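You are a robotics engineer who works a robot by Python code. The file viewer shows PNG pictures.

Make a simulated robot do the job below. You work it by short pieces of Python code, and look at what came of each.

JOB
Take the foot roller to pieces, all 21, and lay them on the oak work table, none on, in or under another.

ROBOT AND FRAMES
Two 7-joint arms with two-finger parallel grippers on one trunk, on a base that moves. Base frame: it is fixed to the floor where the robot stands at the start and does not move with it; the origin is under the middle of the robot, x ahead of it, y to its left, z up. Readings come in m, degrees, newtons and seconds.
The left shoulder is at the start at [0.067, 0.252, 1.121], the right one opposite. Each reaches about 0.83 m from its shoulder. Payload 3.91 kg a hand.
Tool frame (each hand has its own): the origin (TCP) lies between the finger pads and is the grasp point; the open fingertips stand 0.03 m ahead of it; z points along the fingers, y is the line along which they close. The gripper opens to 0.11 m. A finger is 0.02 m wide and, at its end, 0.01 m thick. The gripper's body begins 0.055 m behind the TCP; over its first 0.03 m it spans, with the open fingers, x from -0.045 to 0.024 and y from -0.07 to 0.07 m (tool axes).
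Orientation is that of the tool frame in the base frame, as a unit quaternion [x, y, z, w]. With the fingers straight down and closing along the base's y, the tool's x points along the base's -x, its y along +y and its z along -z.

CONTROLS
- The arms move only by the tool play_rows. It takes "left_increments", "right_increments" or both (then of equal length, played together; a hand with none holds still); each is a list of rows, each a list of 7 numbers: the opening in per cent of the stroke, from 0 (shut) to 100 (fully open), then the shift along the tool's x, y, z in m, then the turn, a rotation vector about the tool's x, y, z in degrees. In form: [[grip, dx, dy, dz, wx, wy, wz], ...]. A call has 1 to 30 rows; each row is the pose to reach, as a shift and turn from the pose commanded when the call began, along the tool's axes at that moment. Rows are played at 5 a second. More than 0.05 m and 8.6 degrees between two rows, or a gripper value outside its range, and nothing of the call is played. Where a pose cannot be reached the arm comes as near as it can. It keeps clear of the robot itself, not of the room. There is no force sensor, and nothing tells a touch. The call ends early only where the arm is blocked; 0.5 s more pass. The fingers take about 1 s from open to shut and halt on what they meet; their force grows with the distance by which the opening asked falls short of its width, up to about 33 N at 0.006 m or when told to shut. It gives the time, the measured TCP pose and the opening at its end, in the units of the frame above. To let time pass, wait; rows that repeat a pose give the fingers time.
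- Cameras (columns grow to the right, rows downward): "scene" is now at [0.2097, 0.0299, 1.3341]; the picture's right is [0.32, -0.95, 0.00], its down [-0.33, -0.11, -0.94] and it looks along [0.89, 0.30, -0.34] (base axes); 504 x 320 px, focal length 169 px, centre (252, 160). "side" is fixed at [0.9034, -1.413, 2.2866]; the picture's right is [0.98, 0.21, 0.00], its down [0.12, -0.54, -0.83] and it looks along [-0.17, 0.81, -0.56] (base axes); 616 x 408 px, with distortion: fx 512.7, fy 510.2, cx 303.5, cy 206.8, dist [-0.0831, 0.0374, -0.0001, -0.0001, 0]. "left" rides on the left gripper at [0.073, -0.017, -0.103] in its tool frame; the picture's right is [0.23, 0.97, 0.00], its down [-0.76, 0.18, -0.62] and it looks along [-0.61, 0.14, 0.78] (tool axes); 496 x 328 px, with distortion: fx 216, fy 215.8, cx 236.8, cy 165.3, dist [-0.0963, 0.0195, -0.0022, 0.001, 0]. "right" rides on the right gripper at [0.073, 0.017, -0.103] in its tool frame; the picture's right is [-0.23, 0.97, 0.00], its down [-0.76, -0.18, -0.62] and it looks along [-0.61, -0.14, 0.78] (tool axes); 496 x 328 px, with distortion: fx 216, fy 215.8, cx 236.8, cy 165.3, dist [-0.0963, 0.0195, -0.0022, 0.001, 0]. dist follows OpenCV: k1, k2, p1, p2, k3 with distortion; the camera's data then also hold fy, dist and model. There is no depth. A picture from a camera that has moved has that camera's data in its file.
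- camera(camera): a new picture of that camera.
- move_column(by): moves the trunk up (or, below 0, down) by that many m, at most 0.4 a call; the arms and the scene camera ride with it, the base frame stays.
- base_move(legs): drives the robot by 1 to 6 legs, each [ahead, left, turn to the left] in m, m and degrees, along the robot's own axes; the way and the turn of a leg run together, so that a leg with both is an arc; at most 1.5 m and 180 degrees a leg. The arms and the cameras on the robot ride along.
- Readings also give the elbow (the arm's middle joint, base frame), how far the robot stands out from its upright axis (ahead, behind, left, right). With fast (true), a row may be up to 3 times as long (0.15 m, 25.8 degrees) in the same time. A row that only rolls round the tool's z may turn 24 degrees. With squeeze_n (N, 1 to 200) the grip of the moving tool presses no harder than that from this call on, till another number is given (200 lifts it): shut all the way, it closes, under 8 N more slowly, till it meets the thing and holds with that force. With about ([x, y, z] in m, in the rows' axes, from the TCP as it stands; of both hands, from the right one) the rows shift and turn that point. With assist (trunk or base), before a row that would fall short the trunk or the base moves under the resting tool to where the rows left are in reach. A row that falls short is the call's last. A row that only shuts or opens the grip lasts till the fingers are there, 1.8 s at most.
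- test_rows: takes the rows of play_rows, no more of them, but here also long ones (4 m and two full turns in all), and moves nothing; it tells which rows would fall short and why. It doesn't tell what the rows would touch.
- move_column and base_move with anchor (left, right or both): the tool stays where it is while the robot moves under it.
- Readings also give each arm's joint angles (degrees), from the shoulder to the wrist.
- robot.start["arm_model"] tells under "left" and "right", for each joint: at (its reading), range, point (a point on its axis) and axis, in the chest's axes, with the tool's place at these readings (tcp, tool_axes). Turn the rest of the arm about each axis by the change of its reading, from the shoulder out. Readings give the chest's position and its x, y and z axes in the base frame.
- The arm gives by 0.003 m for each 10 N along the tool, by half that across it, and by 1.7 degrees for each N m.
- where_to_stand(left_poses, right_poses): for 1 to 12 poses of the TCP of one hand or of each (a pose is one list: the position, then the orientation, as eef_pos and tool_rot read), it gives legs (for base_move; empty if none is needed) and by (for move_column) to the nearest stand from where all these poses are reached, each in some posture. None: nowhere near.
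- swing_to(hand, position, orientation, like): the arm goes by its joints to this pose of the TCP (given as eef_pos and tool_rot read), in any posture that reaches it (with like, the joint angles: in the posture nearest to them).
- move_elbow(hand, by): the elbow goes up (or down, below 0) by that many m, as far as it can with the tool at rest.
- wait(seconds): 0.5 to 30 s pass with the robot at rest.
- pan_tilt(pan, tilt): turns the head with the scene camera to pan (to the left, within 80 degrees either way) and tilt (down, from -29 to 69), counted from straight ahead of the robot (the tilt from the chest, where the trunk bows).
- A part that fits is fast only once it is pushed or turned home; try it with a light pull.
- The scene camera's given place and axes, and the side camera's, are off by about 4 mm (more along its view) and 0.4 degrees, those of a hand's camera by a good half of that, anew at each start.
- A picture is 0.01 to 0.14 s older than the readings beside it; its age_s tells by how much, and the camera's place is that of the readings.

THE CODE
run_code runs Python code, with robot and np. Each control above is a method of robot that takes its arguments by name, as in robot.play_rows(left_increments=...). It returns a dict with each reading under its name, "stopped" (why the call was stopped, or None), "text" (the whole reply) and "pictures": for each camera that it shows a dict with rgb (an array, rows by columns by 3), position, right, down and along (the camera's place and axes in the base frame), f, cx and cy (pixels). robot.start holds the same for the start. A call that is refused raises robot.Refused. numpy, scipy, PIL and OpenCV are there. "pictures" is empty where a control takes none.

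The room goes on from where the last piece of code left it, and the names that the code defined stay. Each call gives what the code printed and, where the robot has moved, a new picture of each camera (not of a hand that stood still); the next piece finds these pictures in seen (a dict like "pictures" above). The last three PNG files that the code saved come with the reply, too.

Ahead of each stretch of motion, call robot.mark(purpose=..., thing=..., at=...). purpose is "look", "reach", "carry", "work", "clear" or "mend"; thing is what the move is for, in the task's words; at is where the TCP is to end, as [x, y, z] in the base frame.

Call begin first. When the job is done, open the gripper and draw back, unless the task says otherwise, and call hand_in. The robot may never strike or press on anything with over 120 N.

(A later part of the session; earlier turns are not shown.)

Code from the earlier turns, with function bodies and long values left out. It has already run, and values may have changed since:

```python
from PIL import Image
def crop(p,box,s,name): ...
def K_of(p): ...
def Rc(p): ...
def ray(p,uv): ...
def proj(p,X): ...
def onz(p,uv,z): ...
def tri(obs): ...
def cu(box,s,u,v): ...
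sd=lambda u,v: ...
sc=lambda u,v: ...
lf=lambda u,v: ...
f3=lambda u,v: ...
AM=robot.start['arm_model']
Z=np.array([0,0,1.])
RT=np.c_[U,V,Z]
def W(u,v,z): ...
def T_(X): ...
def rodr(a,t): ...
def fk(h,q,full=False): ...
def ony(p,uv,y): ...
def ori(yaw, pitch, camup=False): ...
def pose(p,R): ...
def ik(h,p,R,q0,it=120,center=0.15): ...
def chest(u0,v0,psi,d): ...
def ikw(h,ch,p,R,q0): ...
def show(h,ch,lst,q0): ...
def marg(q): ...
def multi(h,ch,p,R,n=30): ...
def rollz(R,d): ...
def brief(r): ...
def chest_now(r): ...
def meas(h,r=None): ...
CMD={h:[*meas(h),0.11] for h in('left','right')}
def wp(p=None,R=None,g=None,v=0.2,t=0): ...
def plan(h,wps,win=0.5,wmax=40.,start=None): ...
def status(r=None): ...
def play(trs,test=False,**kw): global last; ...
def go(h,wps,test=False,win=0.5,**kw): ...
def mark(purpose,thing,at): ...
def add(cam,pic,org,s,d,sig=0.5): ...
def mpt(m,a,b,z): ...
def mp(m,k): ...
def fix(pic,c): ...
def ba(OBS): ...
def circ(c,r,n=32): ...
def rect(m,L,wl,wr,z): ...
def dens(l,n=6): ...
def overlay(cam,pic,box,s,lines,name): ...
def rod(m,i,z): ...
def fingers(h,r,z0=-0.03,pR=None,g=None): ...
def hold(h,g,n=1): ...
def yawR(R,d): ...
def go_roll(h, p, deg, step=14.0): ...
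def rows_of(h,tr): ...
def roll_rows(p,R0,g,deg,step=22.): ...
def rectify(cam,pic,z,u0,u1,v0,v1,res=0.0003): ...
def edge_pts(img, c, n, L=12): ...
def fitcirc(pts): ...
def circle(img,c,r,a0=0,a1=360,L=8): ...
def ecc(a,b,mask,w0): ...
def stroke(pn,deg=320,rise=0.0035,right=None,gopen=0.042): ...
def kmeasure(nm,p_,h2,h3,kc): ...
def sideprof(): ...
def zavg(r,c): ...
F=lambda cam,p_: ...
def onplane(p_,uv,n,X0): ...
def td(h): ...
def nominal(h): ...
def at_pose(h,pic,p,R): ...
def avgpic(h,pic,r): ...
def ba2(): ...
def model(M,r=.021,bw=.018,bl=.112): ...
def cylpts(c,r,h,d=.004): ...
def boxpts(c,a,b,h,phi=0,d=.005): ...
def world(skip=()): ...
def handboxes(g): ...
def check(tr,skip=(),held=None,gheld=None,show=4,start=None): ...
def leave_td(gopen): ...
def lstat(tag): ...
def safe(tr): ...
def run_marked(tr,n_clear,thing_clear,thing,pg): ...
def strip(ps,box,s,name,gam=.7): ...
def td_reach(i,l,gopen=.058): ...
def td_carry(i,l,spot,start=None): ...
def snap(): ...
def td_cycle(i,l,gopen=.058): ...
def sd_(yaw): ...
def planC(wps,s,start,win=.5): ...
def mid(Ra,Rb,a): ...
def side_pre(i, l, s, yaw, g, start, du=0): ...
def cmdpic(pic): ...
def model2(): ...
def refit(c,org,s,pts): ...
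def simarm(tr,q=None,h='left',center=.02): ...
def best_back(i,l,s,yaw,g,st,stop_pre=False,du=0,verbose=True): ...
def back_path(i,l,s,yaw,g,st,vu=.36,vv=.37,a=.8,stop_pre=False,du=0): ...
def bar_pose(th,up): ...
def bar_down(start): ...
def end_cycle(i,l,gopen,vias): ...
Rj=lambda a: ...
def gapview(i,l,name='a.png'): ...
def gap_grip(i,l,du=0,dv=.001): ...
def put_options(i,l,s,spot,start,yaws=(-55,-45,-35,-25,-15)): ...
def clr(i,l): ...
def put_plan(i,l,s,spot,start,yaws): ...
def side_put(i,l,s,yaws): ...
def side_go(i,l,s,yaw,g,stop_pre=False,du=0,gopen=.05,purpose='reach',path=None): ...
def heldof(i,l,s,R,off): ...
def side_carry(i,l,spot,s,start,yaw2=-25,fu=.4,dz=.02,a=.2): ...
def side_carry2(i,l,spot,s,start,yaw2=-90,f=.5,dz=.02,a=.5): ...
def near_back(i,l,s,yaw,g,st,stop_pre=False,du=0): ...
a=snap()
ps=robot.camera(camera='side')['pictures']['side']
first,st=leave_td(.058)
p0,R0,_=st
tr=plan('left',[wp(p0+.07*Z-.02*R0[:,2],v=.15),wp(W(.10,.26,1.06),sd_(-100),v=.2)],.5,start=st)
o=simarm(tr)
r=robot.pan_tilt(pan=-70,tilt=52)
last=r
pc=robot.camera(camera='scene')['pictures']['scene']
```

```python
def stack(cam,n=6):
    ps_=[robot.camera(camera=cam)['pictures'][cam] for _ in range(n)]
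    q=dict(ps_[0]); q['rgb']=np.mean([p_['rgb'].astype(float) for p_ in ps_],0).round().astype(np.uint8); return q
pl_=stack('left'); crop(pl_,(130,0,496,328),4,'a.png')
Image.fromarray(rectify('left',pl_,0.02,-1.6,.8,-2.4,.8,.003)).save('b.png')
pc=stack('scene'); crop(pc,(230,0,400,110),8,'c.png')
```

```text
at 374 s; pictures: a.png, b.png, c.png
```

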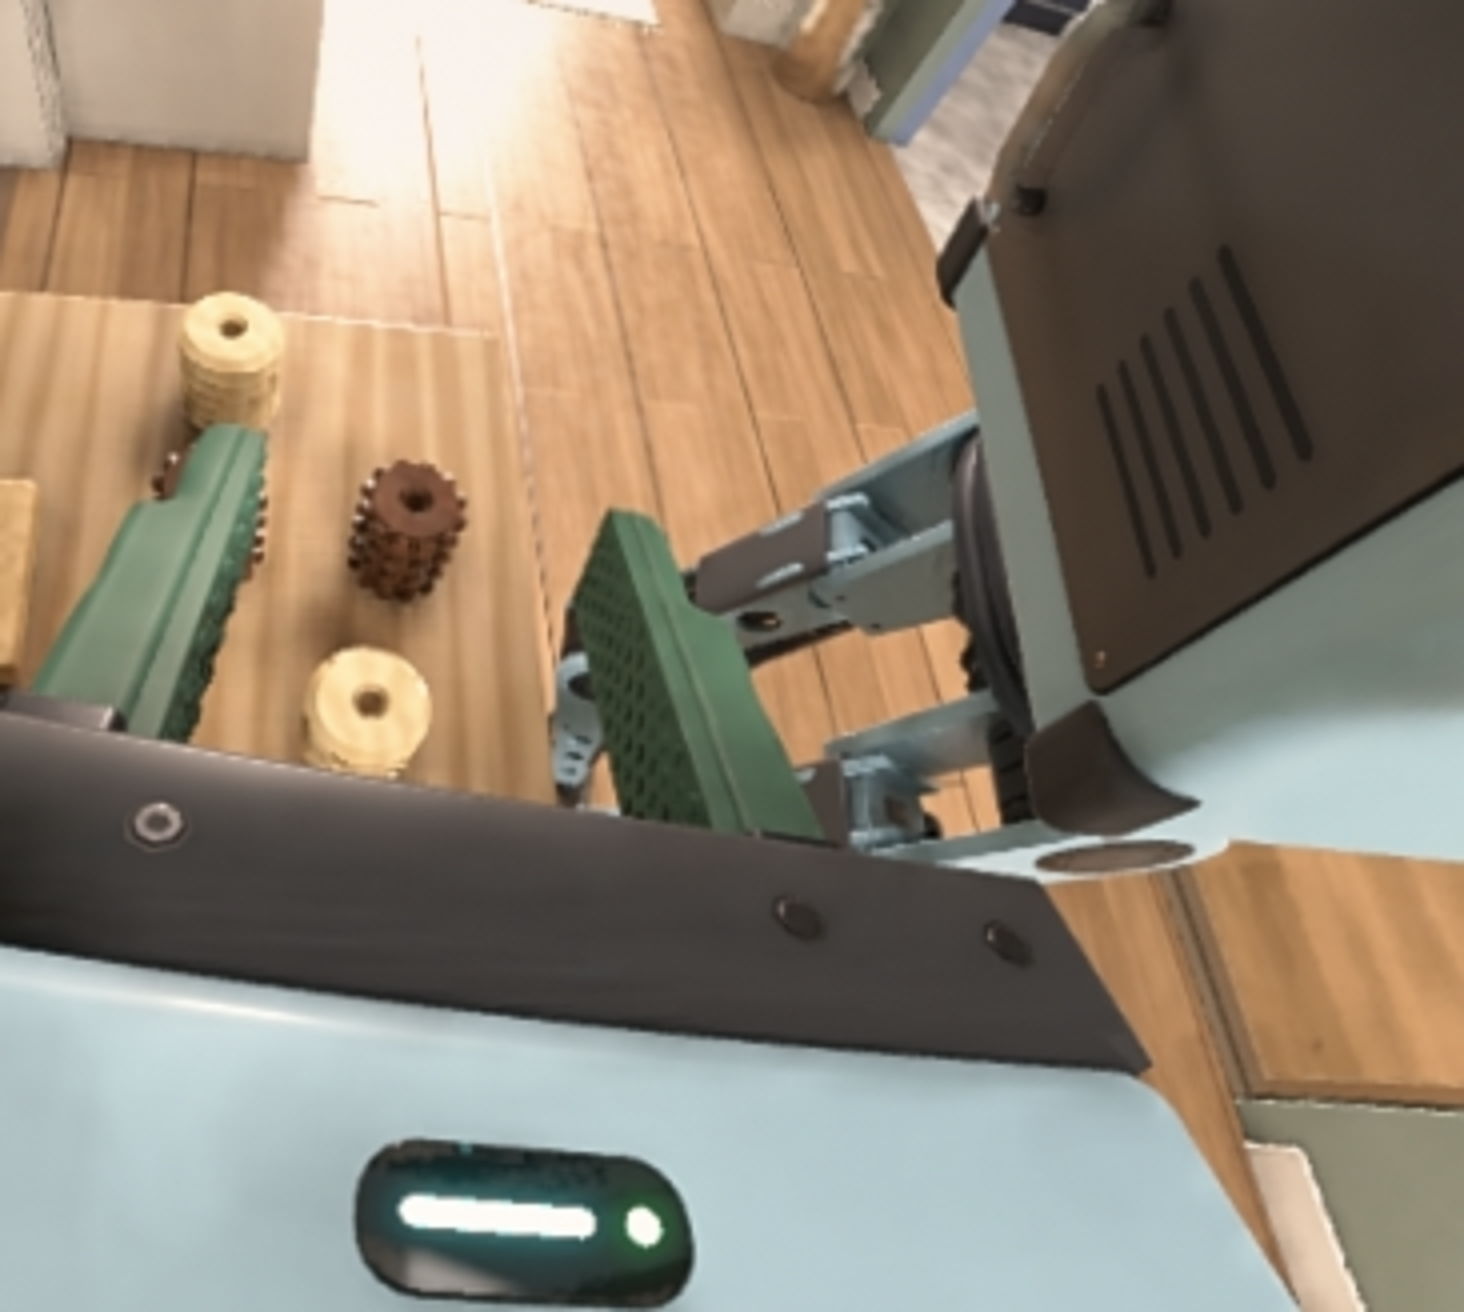

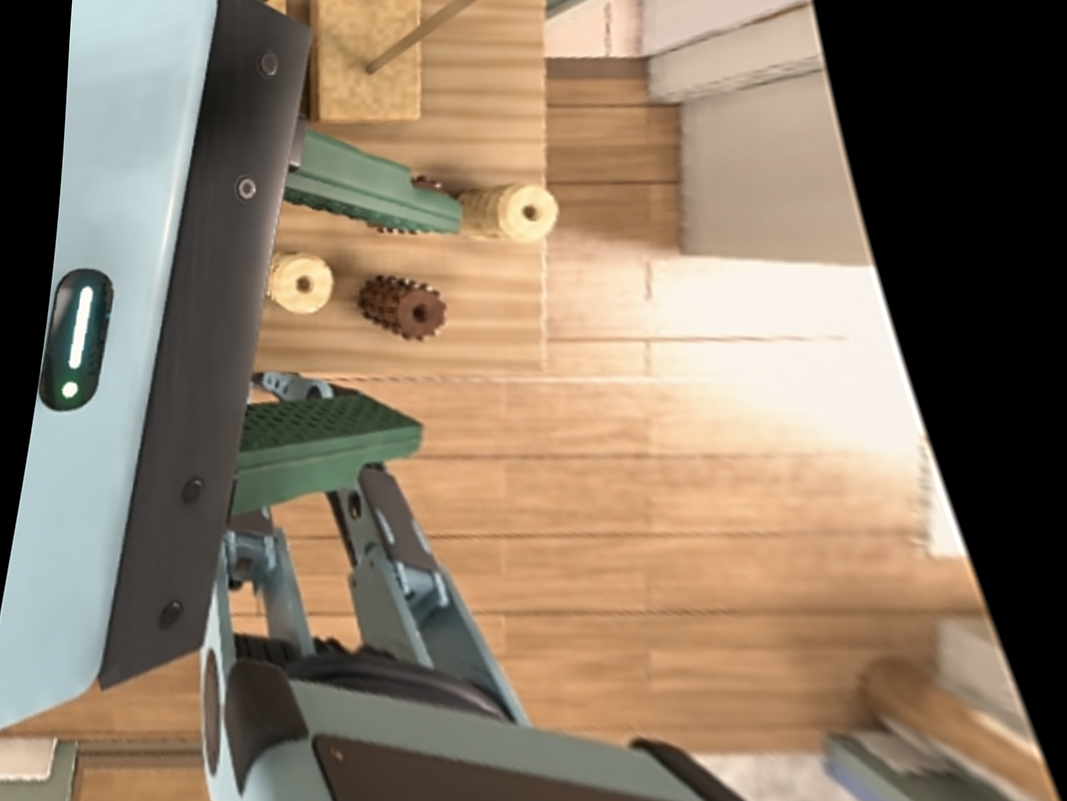

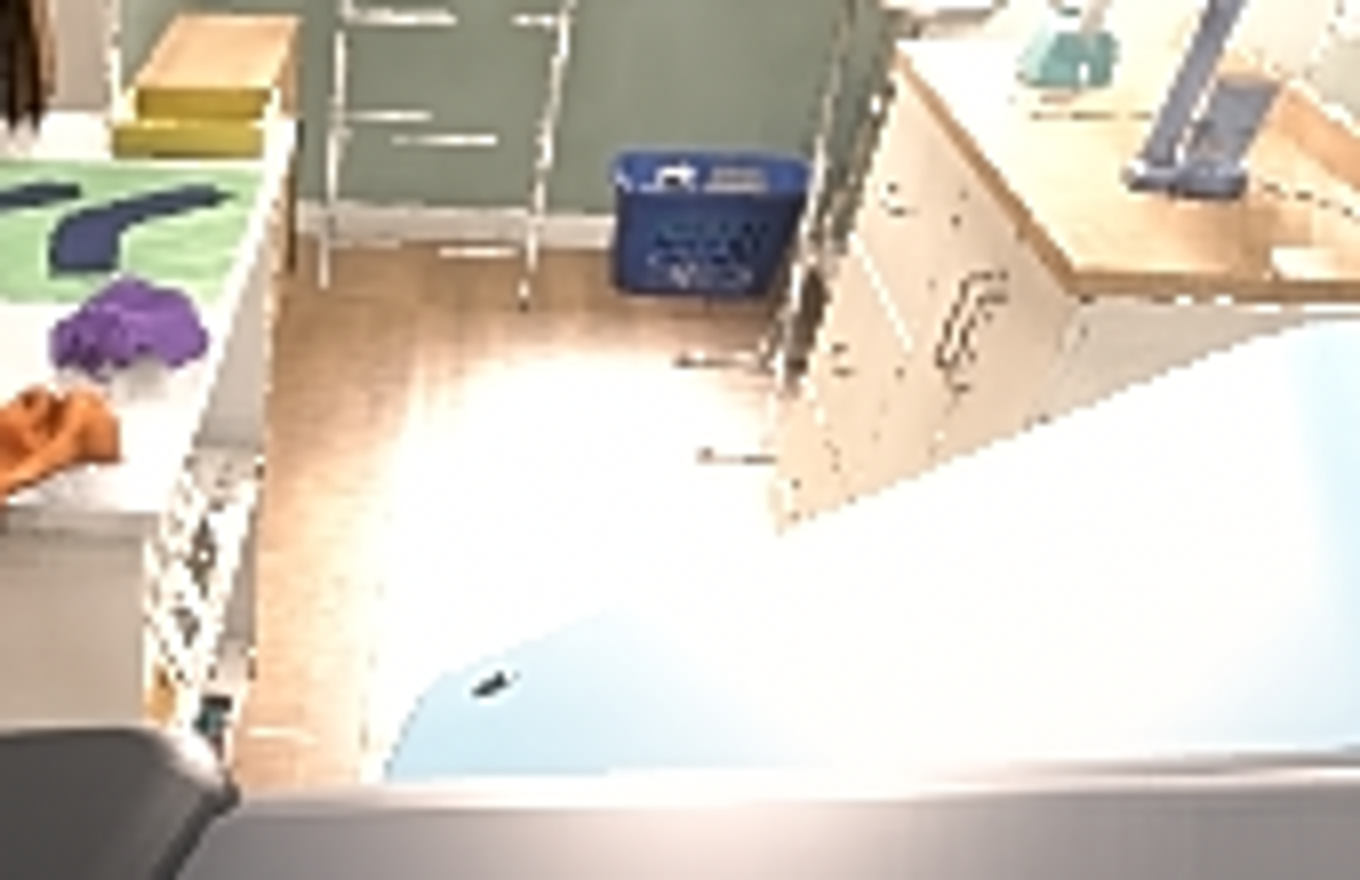

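```python
Rr=CMD['right'][1]; print(RT.T@Rr if RT.shape==(3,3) else None)
for tgt in [(0.0,-.33,.88),(.03,-.36,.9),(-.02,-.38,.85),(0.05,-.3,.85)]:
  for pitch,yaw in((100,0),(100,-20),(90,-20),(90,0)):
    R2=ori(yaw,pitch,False)
    tr=plan('right',[wp(W(.2,-.2,1.05),mid(Rr,R2,.4),v=.25),wp(W(*tgt),R2,.11,v=.25)],.6)
    o=simarm(tr,h='right'); qs=np.array([x[0] for x in o])
    print(tgt,pitch,yaw,len(tr),'err %.1f'%(1e3*max(x[1] for x in o)),qs[-1].round(),o[-1][2].round(2),'x',(R2[:,0]@RT).round(2))
```

```text
[[-1.  0.  0.]
 [ 0.  0.  1.]
 [ 0.  1. -0.]]
(0.0, -0.33, 0.88) 100 0 15 err 0.0 [  59.   69.  -66.  113. -106.   87. -149.] [-0.24 -0.46  1.14] x [-0.98  0.    0.17]
(0.0, -0.33, 0.88) 100 -20 15 err 0.0 [  58.   70.  -65.  113. -103.   85. -131.] [-0.24 -0.47  1.14] x [-0.93  0.34  0.17]
(0.0, -0.33, 0.88) 90 -20 15 err 0.0 [  54.   74.  -64.  119. -112.   77. -126.] [-0.26 -0.47  1.15] x [-0.94  0.34 -0.  ]
(0.0, -0.33, 0.88) 90 0 15 err 0.0 [  53.   74.  -62.  119. -112.   78. -147.] [-0.26 -0.47  1.15] x [-1.  0. -0.]
(0.03, -0.36, 0.9) 100 0 15 err 0.0 [  64.   67.  -65.  106. -104.   91. -155.] [-0.22 -0.46  1.14] x [-0.98  0.    0.17]
(0.03, -0.36, 0.9) 100 -20 15 err 0.0 [  63.   68.  -64.  105. -100.   88. -137.] [-0.23 -0.46  1.14] x [-0.93  0.34  0.17]
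(0.03, -0.36, 0.9) 90 -20 15 err 0.0 [  59.   73.  -62.  113. -108.   80. -133.] [-0.25 -0.47  1.15] x [-0.94  0.34 -0.  ]
(0.03, -0.36, 0.9) 90 0 15 err 0.0 [  58.   72.  -61.  113. -108.   80. -153.] [-0.25 -0.47  1.15] x [-1.  0. -0.]
(-0.02, -0.38, 0.85) 100 0 15 err 0.0 [  53.   73.  -65.  108. -107.   81. -157.] [-0.26 -0.47  1.14] x [-0.98  0.    0.17]
(-0.02, -0.38, 0.85) 100 -20 15 err 0.0 [  52.   74.  -64.  107. -103.   78. -140.] [-0.27 -0.47  1.15] x [-0.93  0.34  0.17]
(-0.02, -0.38, 0.85) 90 -20 15 err 0.0 [  47.   78.  -62.  114. -111.   69. -135.] [-0.29 -0.47  1.16] x [-0.94  0.34 -0.  ]
(-0.02, -0.38, 0.85) 90 0 15 err 0.0 [  46.   78.  -61.  114. -112.   69. -155.] [-0.29 -0.47  1.16] x [-1.  0. -0.]
(0.05, -0.3, 0.85) 100 0 15 err 0.0 [  63.   58.  -71.  104. -109.   87. -148.] [-0.18 -0.44  1.11] x [-0.98  0.    0.17]
(0.05, -0.3, 0.85) 100 -20 15 err 0.0 [  62.   59.  -69.  103. -106.   85. -130.] [-0.19 -0.44  1.11] x [-0.93  0.34  0.17]
(0.05, -0.3, 0.85) 90 -20 15 err 0.0 [  58.   62.  -68.  110. -116.   79. -125.] [-0.21 -0.45  1.11] x [-0.94  0.34 -0.  ]
(0.05, -0.3, 0.85) 90 0 15 err 0.0 [  58.   62.  -67.  110. -116.   79. -145.] [-0.21 -0.45  1.11] x [-1.  0. -0.]
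at 374 s; pictures: none, as the robot has not moved
```

```python
R2=ori(0,102,False); tgt=W(.03,-.31,.82)
tr=plan('right',[wp(W(.2,-.2,1.04),mid(Rr,R2,.4),v=.25),wp(tgt,R2,.08,v=.25)],.6)
assert 'every row' in play({'right':tr},test=True)['text']
mark('look','the knobbly roller that fell to the floor',tgt); play({'right':tr}); status()
pr=stack('right',4); Image.fromarray(pr['rgb']).resize((1488,984),Image.LANCZOS).save('a.png')
```

```text
rows 15 | every row is in reach
left T [0.1005 0.2599 1.0607] dev mm [ 0.5 -0.1  0.7] deg [ 0.1 -0.1  0.2] open 0.058 q [ 62  84 -63 128 139 -46 104] elbow [-0.06  0.66  1.2 ]
right T [ 0.0308 -0.3098  0.8188] dev mm [ 0.8  0.2 -1.2] deg [-0.3 -0.1 -0. ] open 0.0794 q [  59   58  -71  102 -111   85 -150] elbow [-0.2  -0.44  1.1 ]
clock 377.5 stopped None chest z 1.2379
at 378 s; pictures: scene, right, side, a.png
```

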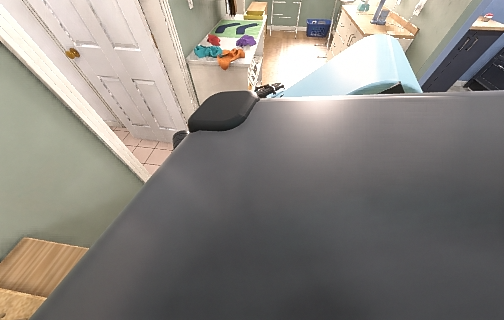

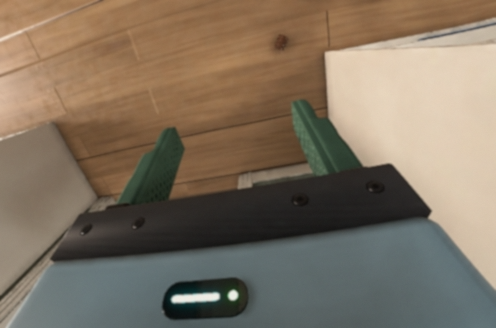

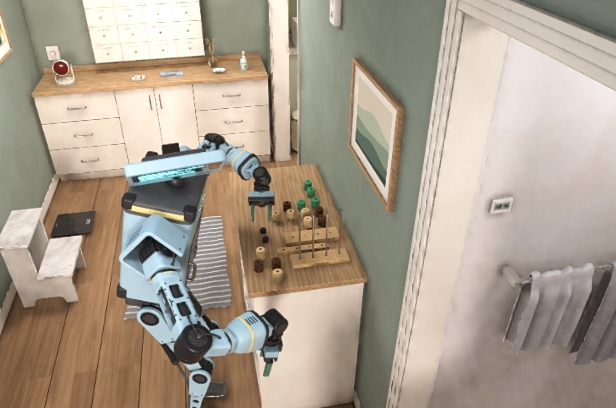

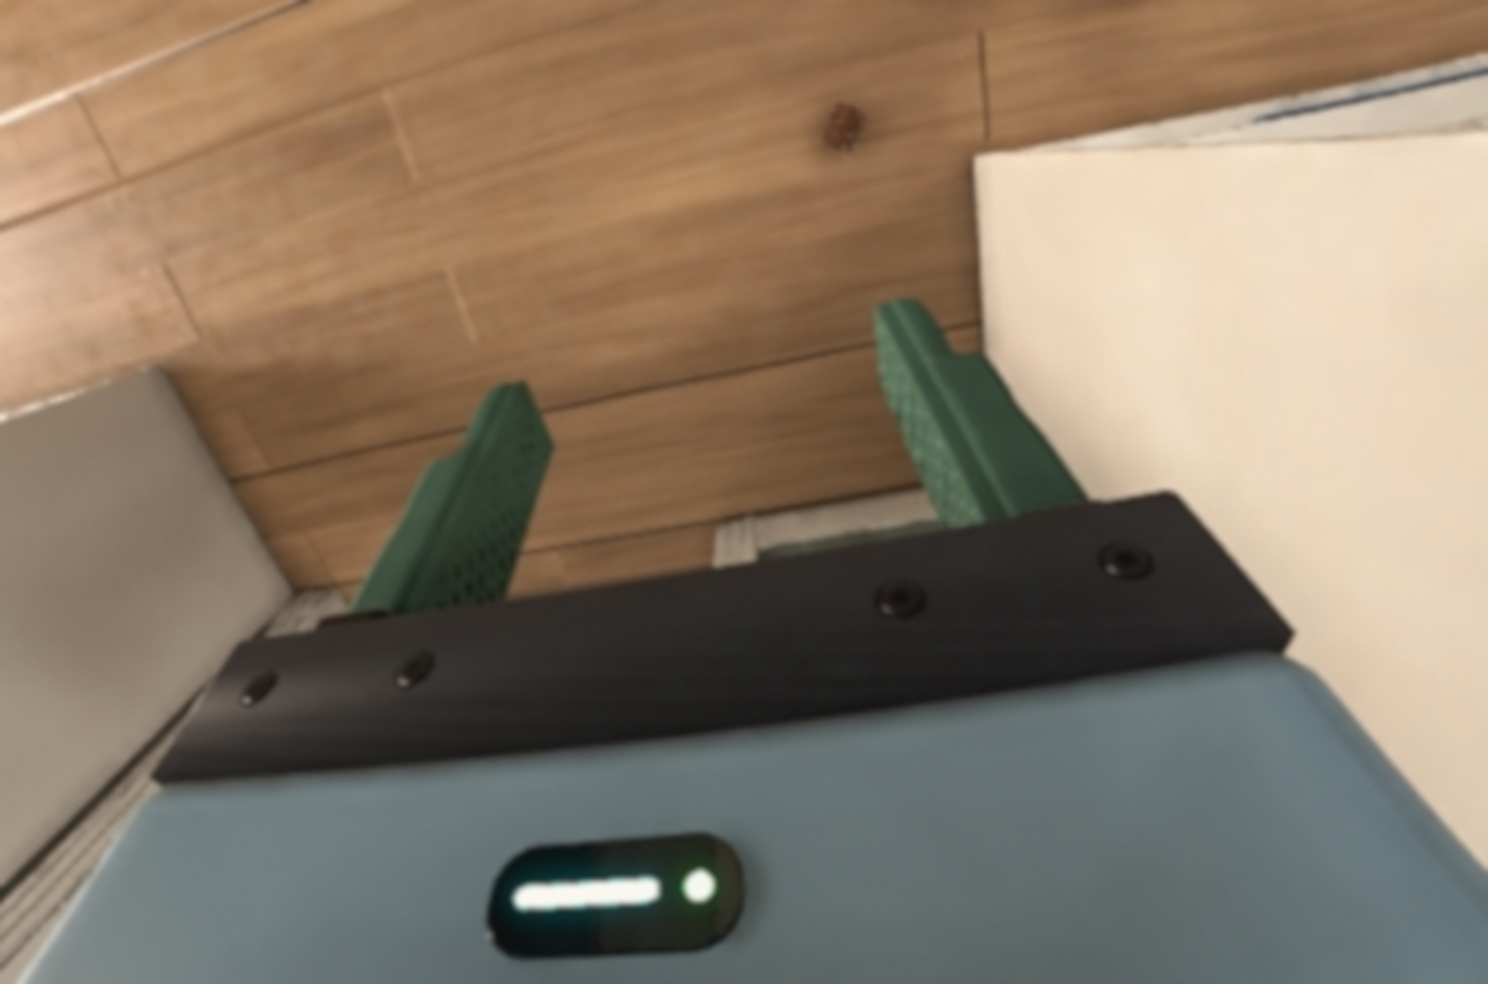

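```python
pr=stack('right',10); q=F('right',pr)
X=onz(q,(281,42),.021); print('roller',T_(X),X)
for nm,uv in(('cab corner',(325,52)),('cab wall',(328,118)),('door frame',(239,175)),('far cab corner',(52,123)),('far cab wall',(97,196))): print(nm,T_(onz(q,uv,0)))
t=T_(X)
Image.fromarray(rectify('right',pr,.021,t[0]-.08,t[0]+.08,t[1]-.08,t[1]+.08,.0002)).point(lambda x:255*(x/255)**.7).save('a.png')
Image.fromarray(rectify('right',pr,0,-.4,.7,-1.4,.5,.0015)).save('b.png')
crop(pr,(261,22,301,62),20,'c.png')
pr_floor=pr
```

```text
roller [-0.0439 -0.162   0.021 ] [ 0.4016 -0.1583  0.021 ]
cab corner [0.0248 0.0037 0.    ]
cab wall [ 0.2923 -0.0001  0.    ]
door frame [ 0.4953 -0.4441  0.    ]
far cab corner [ 0.0299 -1.2934 -0.    ]
far cab wall [ 0.4762 -1.278   0.    ]
at 378 s; pictures: a.png, b.png, c.png
```

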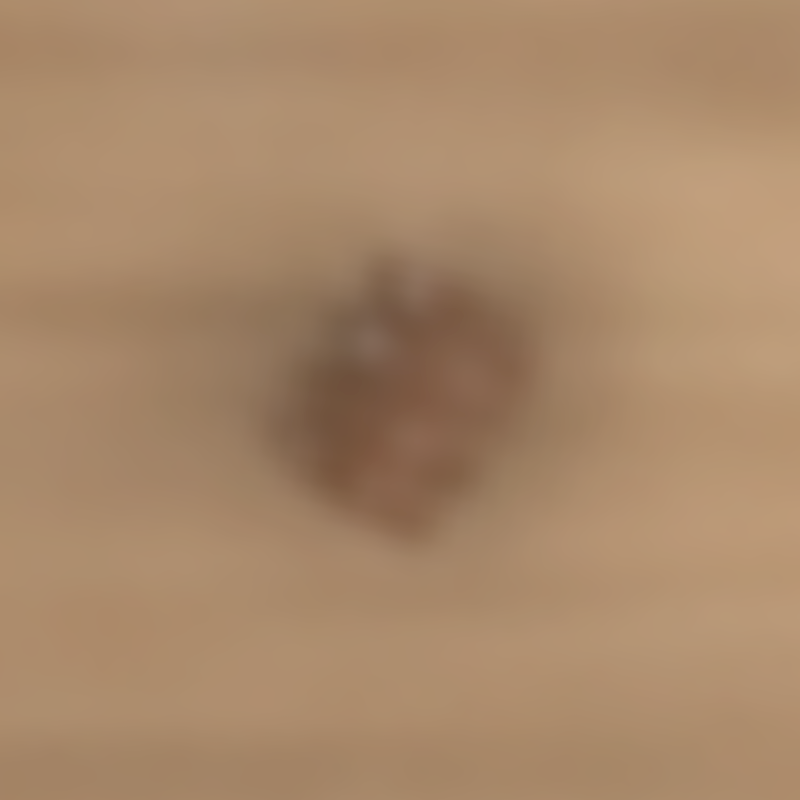

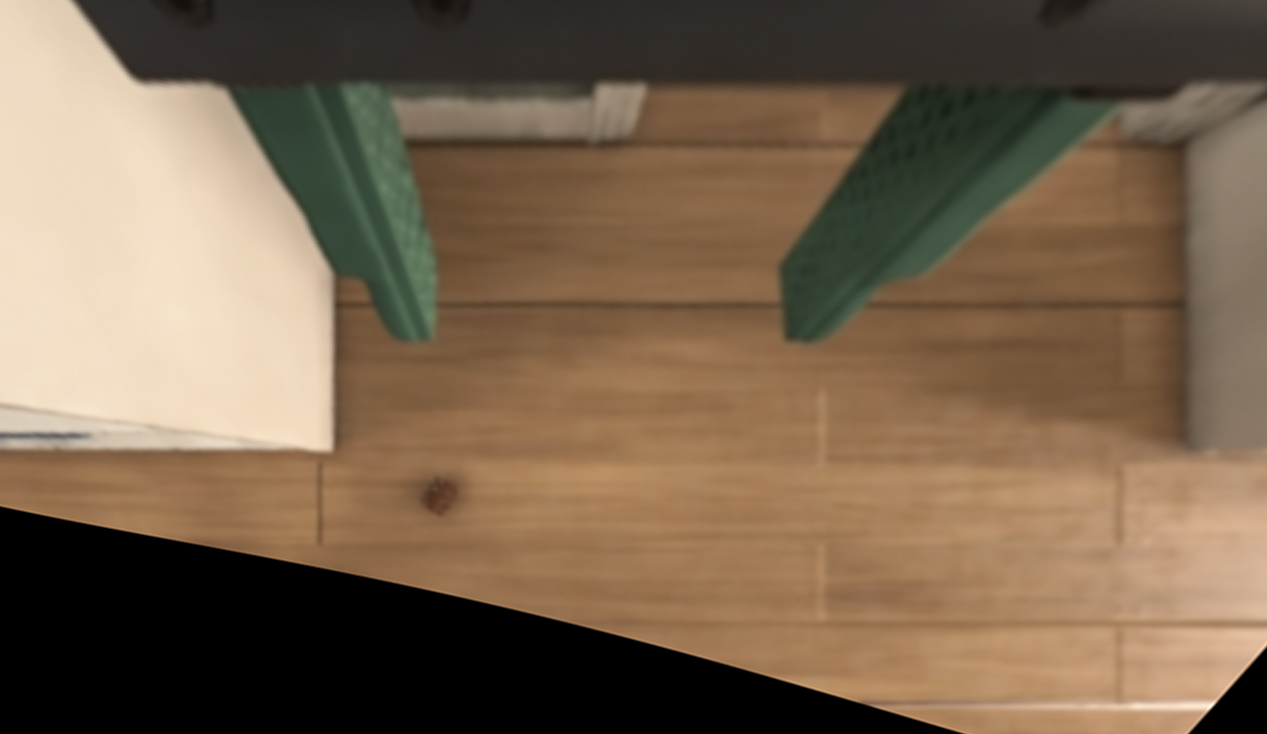

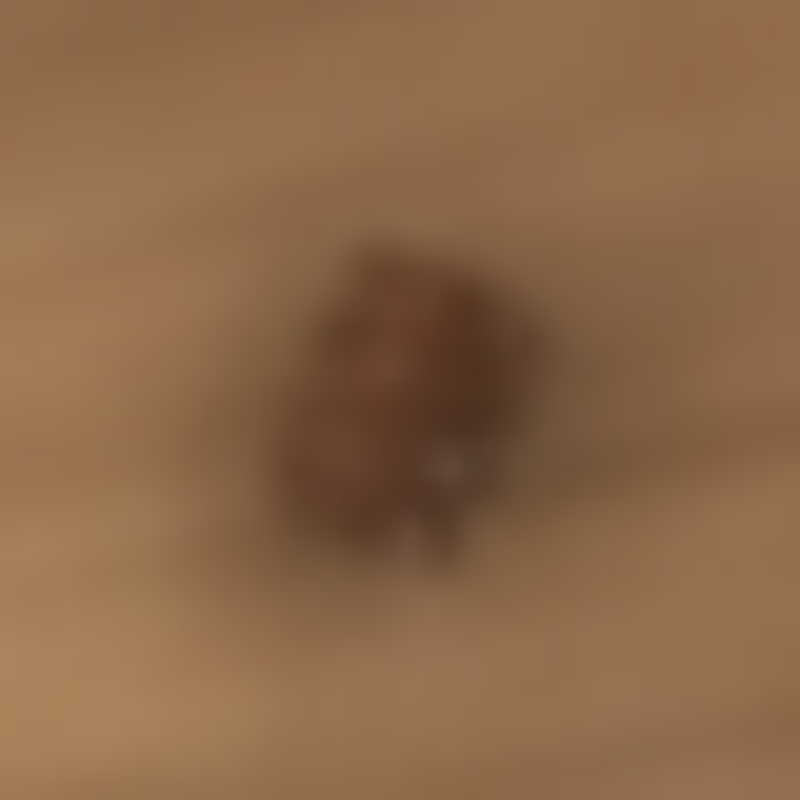

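```python
XF=X.copy()
def toT(xy): return T_(np.r_[xy,0])[:2]
for yaw in(-32,58,148,-122):
  for ph in(78,90,102):
    for cu_ in(False,True):
        R=ori(yaw,ph,cu_)
        if yaw in(58,-122): continue
        r=robot.where_to_stand(right_poses=[pose(XF,R),pose(XF+.1*Z,R)])
        print(yaw,ph,cu_,r['text'][:300].replace('\n',' | '))
ps=robot.camera(camera='side')['pictures']['side']; qs_=F('side',ps)
for nm,uv in(('stool fr',(78,301)),('stool fl',(85,268)),('stool back',(24,307)),('scale',(91,233)),('mat near l',(125,319)),('mat near r',(230,307)),('wall',(0,340)),('foot tip',(226,397))): print(nm,T_(onz(qs_,uv,0)))
print(AM['right'])
```

```text
-32 78 False legs: [[-0.075, -0.15, 0.0], [0.0, 0.0, 60.0]] | by: -0.4
-32 78 True legs: [[-0.075, -0.15, 0.0], [0.0, 0.0, 60.0]] | by: -0.4
-32 90 False legs: [[-0.075, -0.15, 0.0], [0.0, 0.0, 60.0]] | by: -0.4
-32 90 True legs: [[-0.075, -0.15, 0.0], [0.0, 0.0, 60.0]] | by: -0.4
-32 102 False legs: None | by: None
-32 102 True legs: None | by: None
148 78 False legs: None | by: None
148 78 True legs: None | by: None
148 90 False legs: [[-0.075, -0.15, 0.0], [0.0, 0.0, 60.0]] | by: -0.4
148 90 True legs: [[-0.075, -0.15, 0.0], [0.0, 0.0, 60.0]] | by: -0.4
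148 102 False legs: [[-0.075, -0.15, 0.0], [0.0, 0.0, 60.0]] | by: -0.4
148 102 True legs: [[-0.075, -0.15, 0.0], [0.0, 0.0, 60.0]] | by: -0.4
stool fr [-1.0238  1.0386  0.    ]
stool fl [-1.0285  1.3665  0.    ]
stool back [-1.3571  1.0426  0.    ]
scale [-1.0461  1.7797  0.    ]
mat near l [-0.7121  0.8248  0.    ]
mat near r [-0.0738  0.8122  0.    ]
wall [-1.4317  0.7791  0.    ]
foot tip [-0.1462  0.1583  0.    ]
{'at': [157.0, 1.59, -72.15, 73.24, -54.48, 115.16, -93.86], 'range': [[-66.0, 170.0], [-23.0, 147.0], [-147.0, 147.0], [2.0, 144.0], [-164.0, 164.0], [-115.0, 115.0], [-172.0, 172.0]], 'point': [[0.02, -0.182, 0.0], [0.02, -0.252, 0.0], [0.059, -0.2548, 0.0919], [0.1418, -0.2327, 0.3105], [0.1409, -0.1529, 0.3754], [0.1101, 0.0357, 0.4596], [0.1361, 0.0357, 0.4111]], 'axis': [[0.0, -1.0, 0.0], [0.9205, 0.0, -0.3908], [0.3906, -0.0277, 0.9201], [-0.8795, -0.3064, 0.3642], [-0.1477, 0.9031, 0.4033], [-0.8793, 0.0668, -0.4716], [0.4727, 0.0, -0.8812]], 'slides': [False, False, False, False, False, False, False], 'tcp': [0.1999, 0.0357, 0.2922], 'tool_axes': [[-0.8812, -0.0006, -0.4727], [-0.0005, 1.0, -0.0003], [0.4727, 0.0, -0.8812]]}
at 378 s; pictures: scene, side
```

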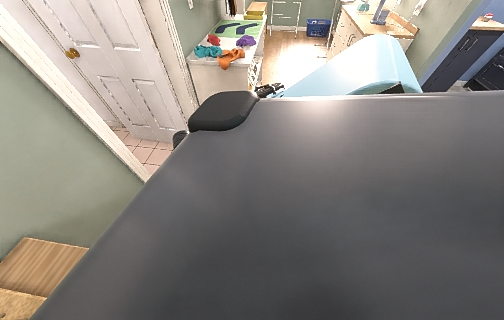

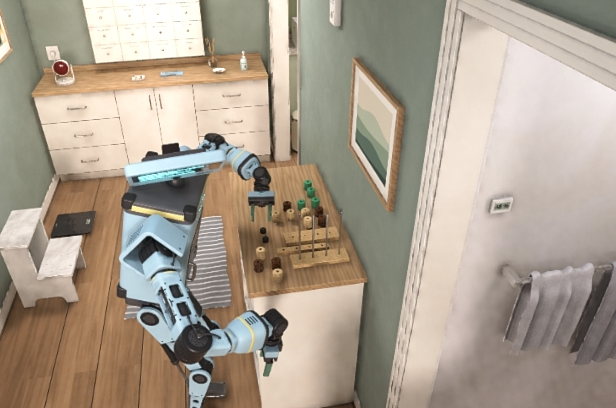

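```python
def rframe(r=None):
    x,y,h=(r or last)['robot x, y, heading']; h=np.radians(h); return np.array([x,y,0]),np.array([[np.cos(h),-np.sin(h),0],[np.sin(h),np.cos(h),0],[0,0,1]])
b0,Rb=rframe()
Rd=Rb@np.diag([-1,1,-1.])
for y in(.15,.25,.35,.45):
    out=[]
    for x in(-.1,0,.1,.2,.3,.4,.5,.6):
        r=robot.where_to_stand(left_poses=[pose(b0+Rb@np.array([x,y,.033]),Rd)])
        out.append('%.1f:%s/%s'%(x,r['legs'],r['by']))
    print(y,'  '.join(out))
```

```text
0.15 -0.1:[[-0.3, -0.15, 0.0]]/-0.4  0.0:[[-0.225, -0.15, 0.0]]/-0.4  0.1:[[-0.075, -0.15, 0.0]]/-0.4  0.2:[[-0.075, -0.075, 0.0], [0.0, 0.0, -15.0]]/-0.4  0.3:[[-0.075, -0.075, 0.0], [0.0, 0.0, -30.0]]/-0.4  0.4:None/None  0.5:None/None  0.6:None/None
0.25 -0.1:[[-0.225, -0.075, 0.0]]/-0.4  0.0:[[-0.15, -0.075, 0.0]]/-0.4  0.1:[[-0.075, -0.075, 0.0]]/-0.4  0.2:[[-0.075, 0.0, 0.0]]/-0.4  0.3:[[-0.075, 0.15, 0.0], [0.0, 0.0, -60.0]]/-0.4  0.4:None/None  0.5:None/None  0.6:None/None
0.35 -0.1:[[-0.15, 0.0, 0.0]]/-0.4  0.0:[[-0.075, 0.0, 0.0]]/-0.4  0.1:[]/-0.4  0.2:[]/-0.4  0.3:[[-0.075, 0.3, 0.0], [0.0, 0.0, -60.0]]/-0.4  0.4:None/None  0.5:None/None  0.6:None/None
0.45 -0.1:[[-0.15, 0.075, 0.0]]/-0.4  0.0:[[-0.075, 0.075, 0.0], [0.0, 0.0, 15.0]]/-0.4  0.1:[[-0.15, 0.15, 0.0]]/-0.4  0.2:[[-0.15, 0.225, 0.0], [0.0, 0.0, -30.0]]/-0.4  0.3:None/None  0.4:None/None  0.5:None/None  0.6:None/None
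at 378 s; pictures: scene, side
```

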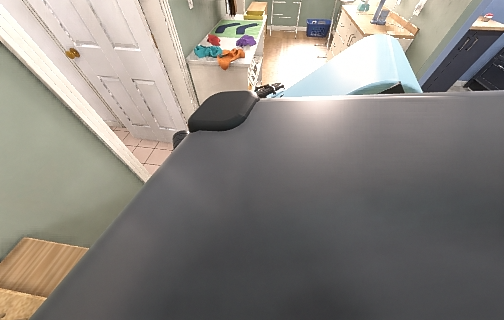

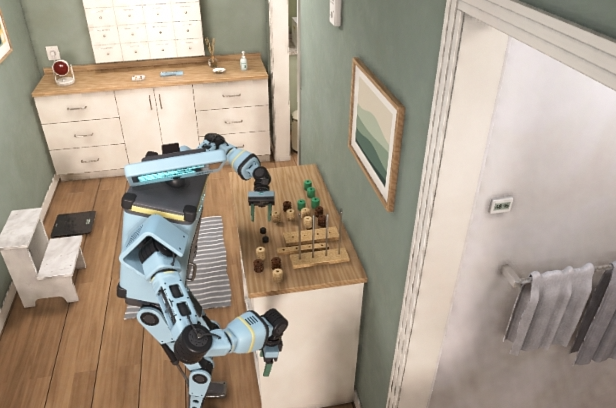

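```python
b0,Rb=rframe(); rel=Rb.T@(XF-b0); leg=rel[:2]-np.array([.25,.33]); print(rel,leg)
mark('mend','the knobbly roller that fell to the floor',XF+.01*Z)
r=robot.base_move(legs=[[float(leg[0]),float(leg[1]),0]]); last=r; print(r['text'])
for h in('left','right'): CMD[h]=[*meas(h),CMD[h][2]]
b0,Rb=rframe(); print(T_(b0),Rb.T@(XF-b0)); status()
```

```text
[ 0.265  -0.2172  0.021 ] [ 0.015  -0.5472]
clock: 383.2
left_eef_pos: [0.3838, 0.2237, 1.0591]
left_tool_rot: [0.668, -0.53, 0.409, 0.324]
left_opening: 0.058
left_joint angles: [61.7, 84.3, -63.0, 128.1, 138.5, -45.6, 104.2]
left_elbow: [0.0754, 0.5257, 1.2034]
right_eef_pos: [0.5418, -0.3275, 0.8198]
right_tool_rot: [-0.198, 0.975, -0.023, -0.102]
right_opening: 0.0794
right_joint angles: [58.6, 58.2, -70.9, 101.7, -110.7, 85.4, -149.5]
right_elbow: [0.3874, -0.5301, 1.095]
trunk travel left (down, up): [-0.486, 0.028]
robot x, y, heading: [0.1111, -0.0598, 11.3]
stands out: [0.465, 0.28, 0.65, 0.595]
chest position: [0.1182, -0.0584, 1.2374]
chest axes: [[0.951, 0.1935, -0.2411], [-0.1993, 0.9799, 0.0001], [0.2362, 0.0479, 0.9705]]
head pan, tilt: [-70.0, 52.1]
stopped in leg 1: the robot was blocked; the commanded pose is now the measured one
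[-0.2732  0.0418  0.    ] [ 0.2656 -0.1536  0.021 ]
left T [0.0884 0.1968 1.0591] dev mm [0. 0. 0.] deg [0. 0. 0.] open 0.058 q [ 62  84 -63 128 138 -46 104] elbow [-0.08  0.6   1.2 ]
right T [ 0.0194 -0.3724  0.8198] dev mm [0. 0. 0.] deg [0. 0. 0.] open 0.0794 q [  59   58  -71  102 -111   85 -150] elbow [-0.2 -0.5  1.1]
clock 383.2 stopped stopped in leg 1: the robot was blocked; the commanded pose is now the measured one chest z 1.2374
at 383 s; pictures: scene, right, left, side
```

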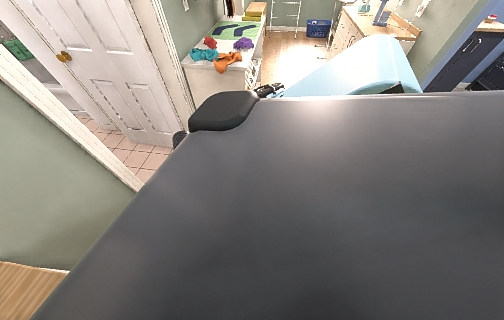

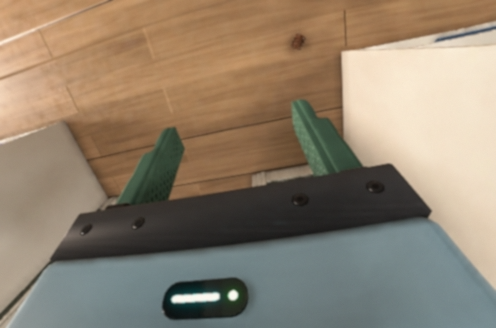

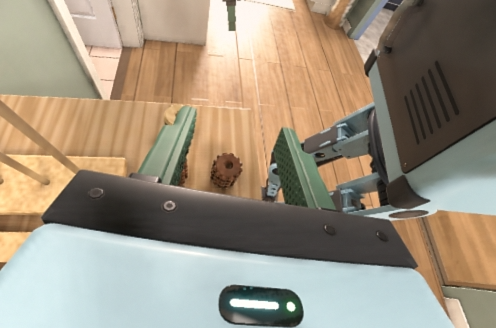

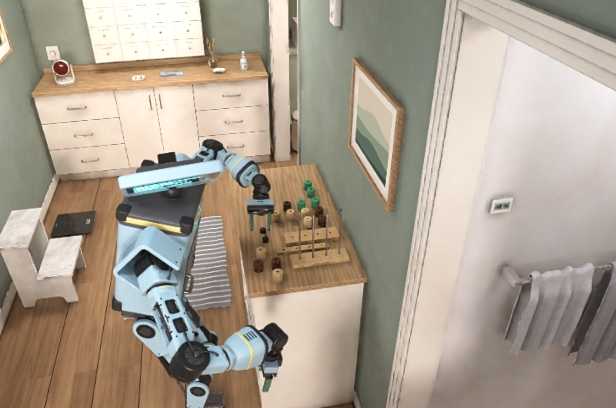

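```python
pr=stack('right',10); q=F('right',pr)
X=onz(q,(297.5,41),.021); print('roller',T_(X), 'corner',T_(onz(q,(342,51),0)))
t=T_(XF)
Image.fromarray(rectify('right',pr,.021,t[0]-.08,t[0]+.08,t[1]-.08,t[1]+.08,.0002)).point(lambda x:255*(x/255)**.7).save('a.png')
ps=stack('side',3); crop(ps,(100,280,300,408),6,'b.png')
pl_=stack('left',3); crop(pl_,(230,60,420,230),6,'c.png')
```

```text
roller [-0.0464 -0.1602  0.021 ] corner [0.0223 0.0107 0.    ]
at 383 s; pictures: a.png, b.png, c.png
```

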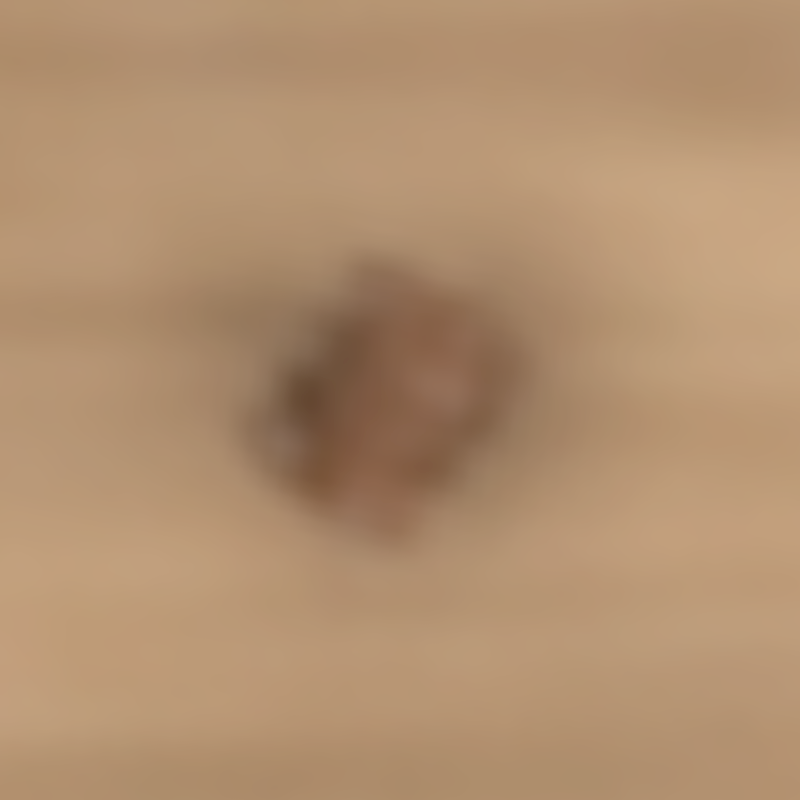

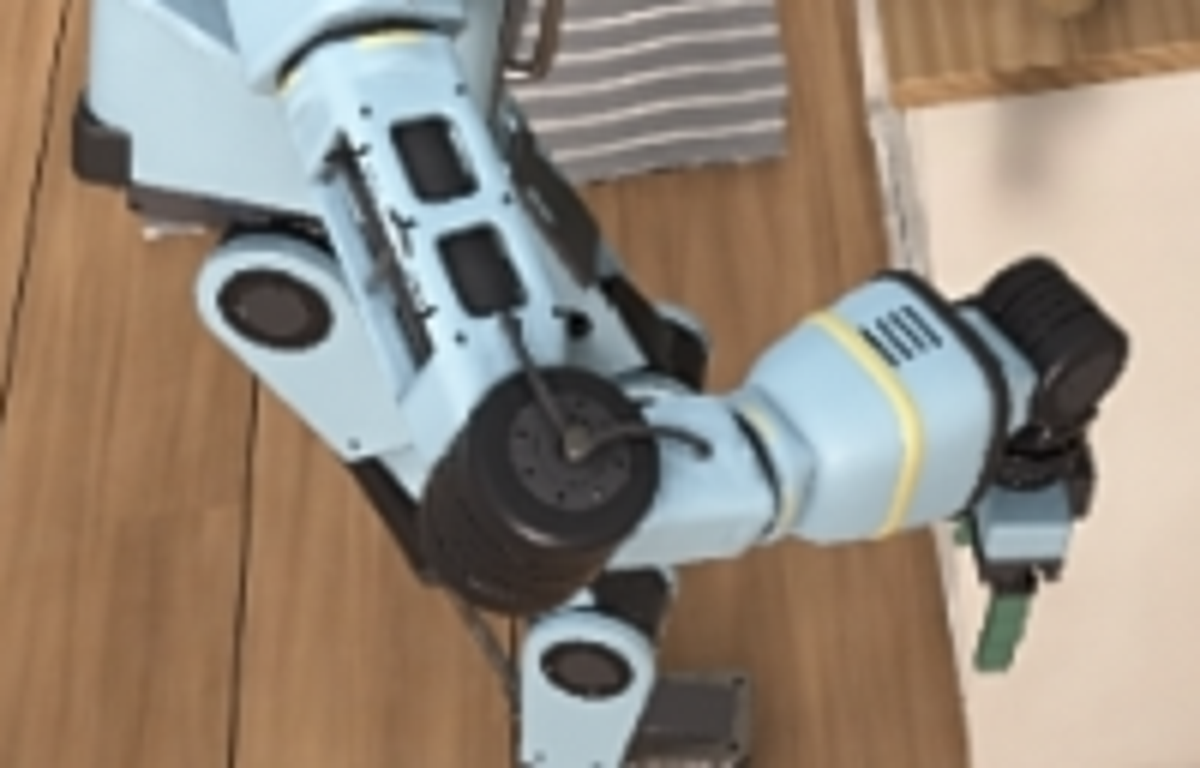

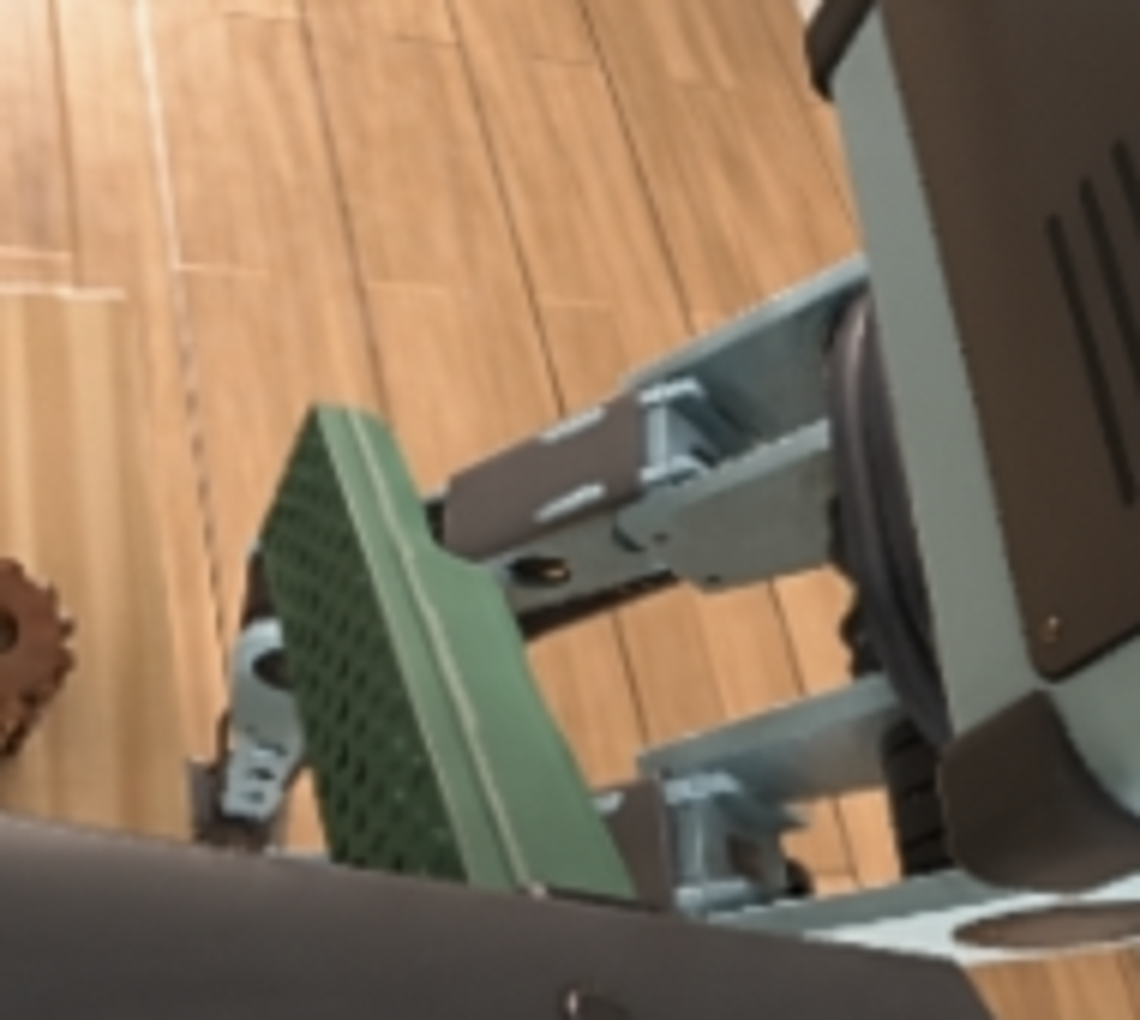

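```python
XF=(XF+X)/2; b0,Rb=rframe(); rel=Rb.T@(XF-b0); tot=rel[:2]-np.array([.25,.33]); l1=np.array([-.125,-.14]); l2=tot-l1; print(l1,l2)
mark('mend','the knobbly roller that fell to the floor',XF+.01*Z)
r=robot.base_move(legs=[[float(l1[0]),float(l1[1]),0],[float(l2[0]),float(l2[1]),0]]); last=r; print(r['text'])
for h in('left','right'): CMD[h]=[*meas(h),CMD[h][2]]
b0,Rb=rframe(); print(T_(b0),Rb.T@(XF-b0)); status()
```

```text
[-0.125 -0.14 ] [ 0.1392 -0.3429]
clock: 388.6
left_eef_pos: [0.4928, -0.242, 1.0611]
left_tool_rot: [0.67, -0.528, 0.41, 0.323]
left_opening: 0.058
left_joint angles: [61.7, 84.3, -63.0, 128.1, 138.6, -45.6, 104.2]
left_elbow: [0.1838, 0.0579, 1.2019]
right_eef_pos: [0.6566, -0.7894, 0.8204]
right_tool_rot: [-0.203, 0.974, -0.024, -0.101]
right_opening: 0.0794
right_joint angles: [58.6, 58.2, -70.9, 101.7, -110.8, 85.4, -149.5]
right_elbow: [0.5015, -0.9993, 1.0957]
trunk travel left (down, up): [-0.486, 0.028]
robot x, y, heading: [0.2228, -0.5277, 12.0]
stands out: [0.465, 0.28, 0.65, 0.595]
chest position: [0.2312, -0.5256, 1.2388]
chest axes: [[0.9493, 0.2018, -0.2412], [-0.2078, 0.9782, 0.0003], [0.236, 0.0498, 0.9705]]
head pan, tilt: [-70.0, 52.1]
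[-0.3523 -0.4327  0.    ] [0.2503 0.3248 0.021 ]
left T [ 0.0075 -0.2746  1.0611] dev mm [0. 0. 0.] deg [0. 0. 0.] open 0.058 q [ 62  84 -63 128 139 -46 104] elbow [-0.16  0.12  1.2 ]
right T [-0.0546 -0.8426  0.8204] dev mm [0. 0. 0.] deg [0. 0. 0.] open 0.0794 q [  59   58  -71  102 -111   85 -150] elbow [-0.28 -0.98  1.1 ]
clock 388.6 stopped None chest z 1.2388
at 389 s; pictures: scene, right, left, side
```

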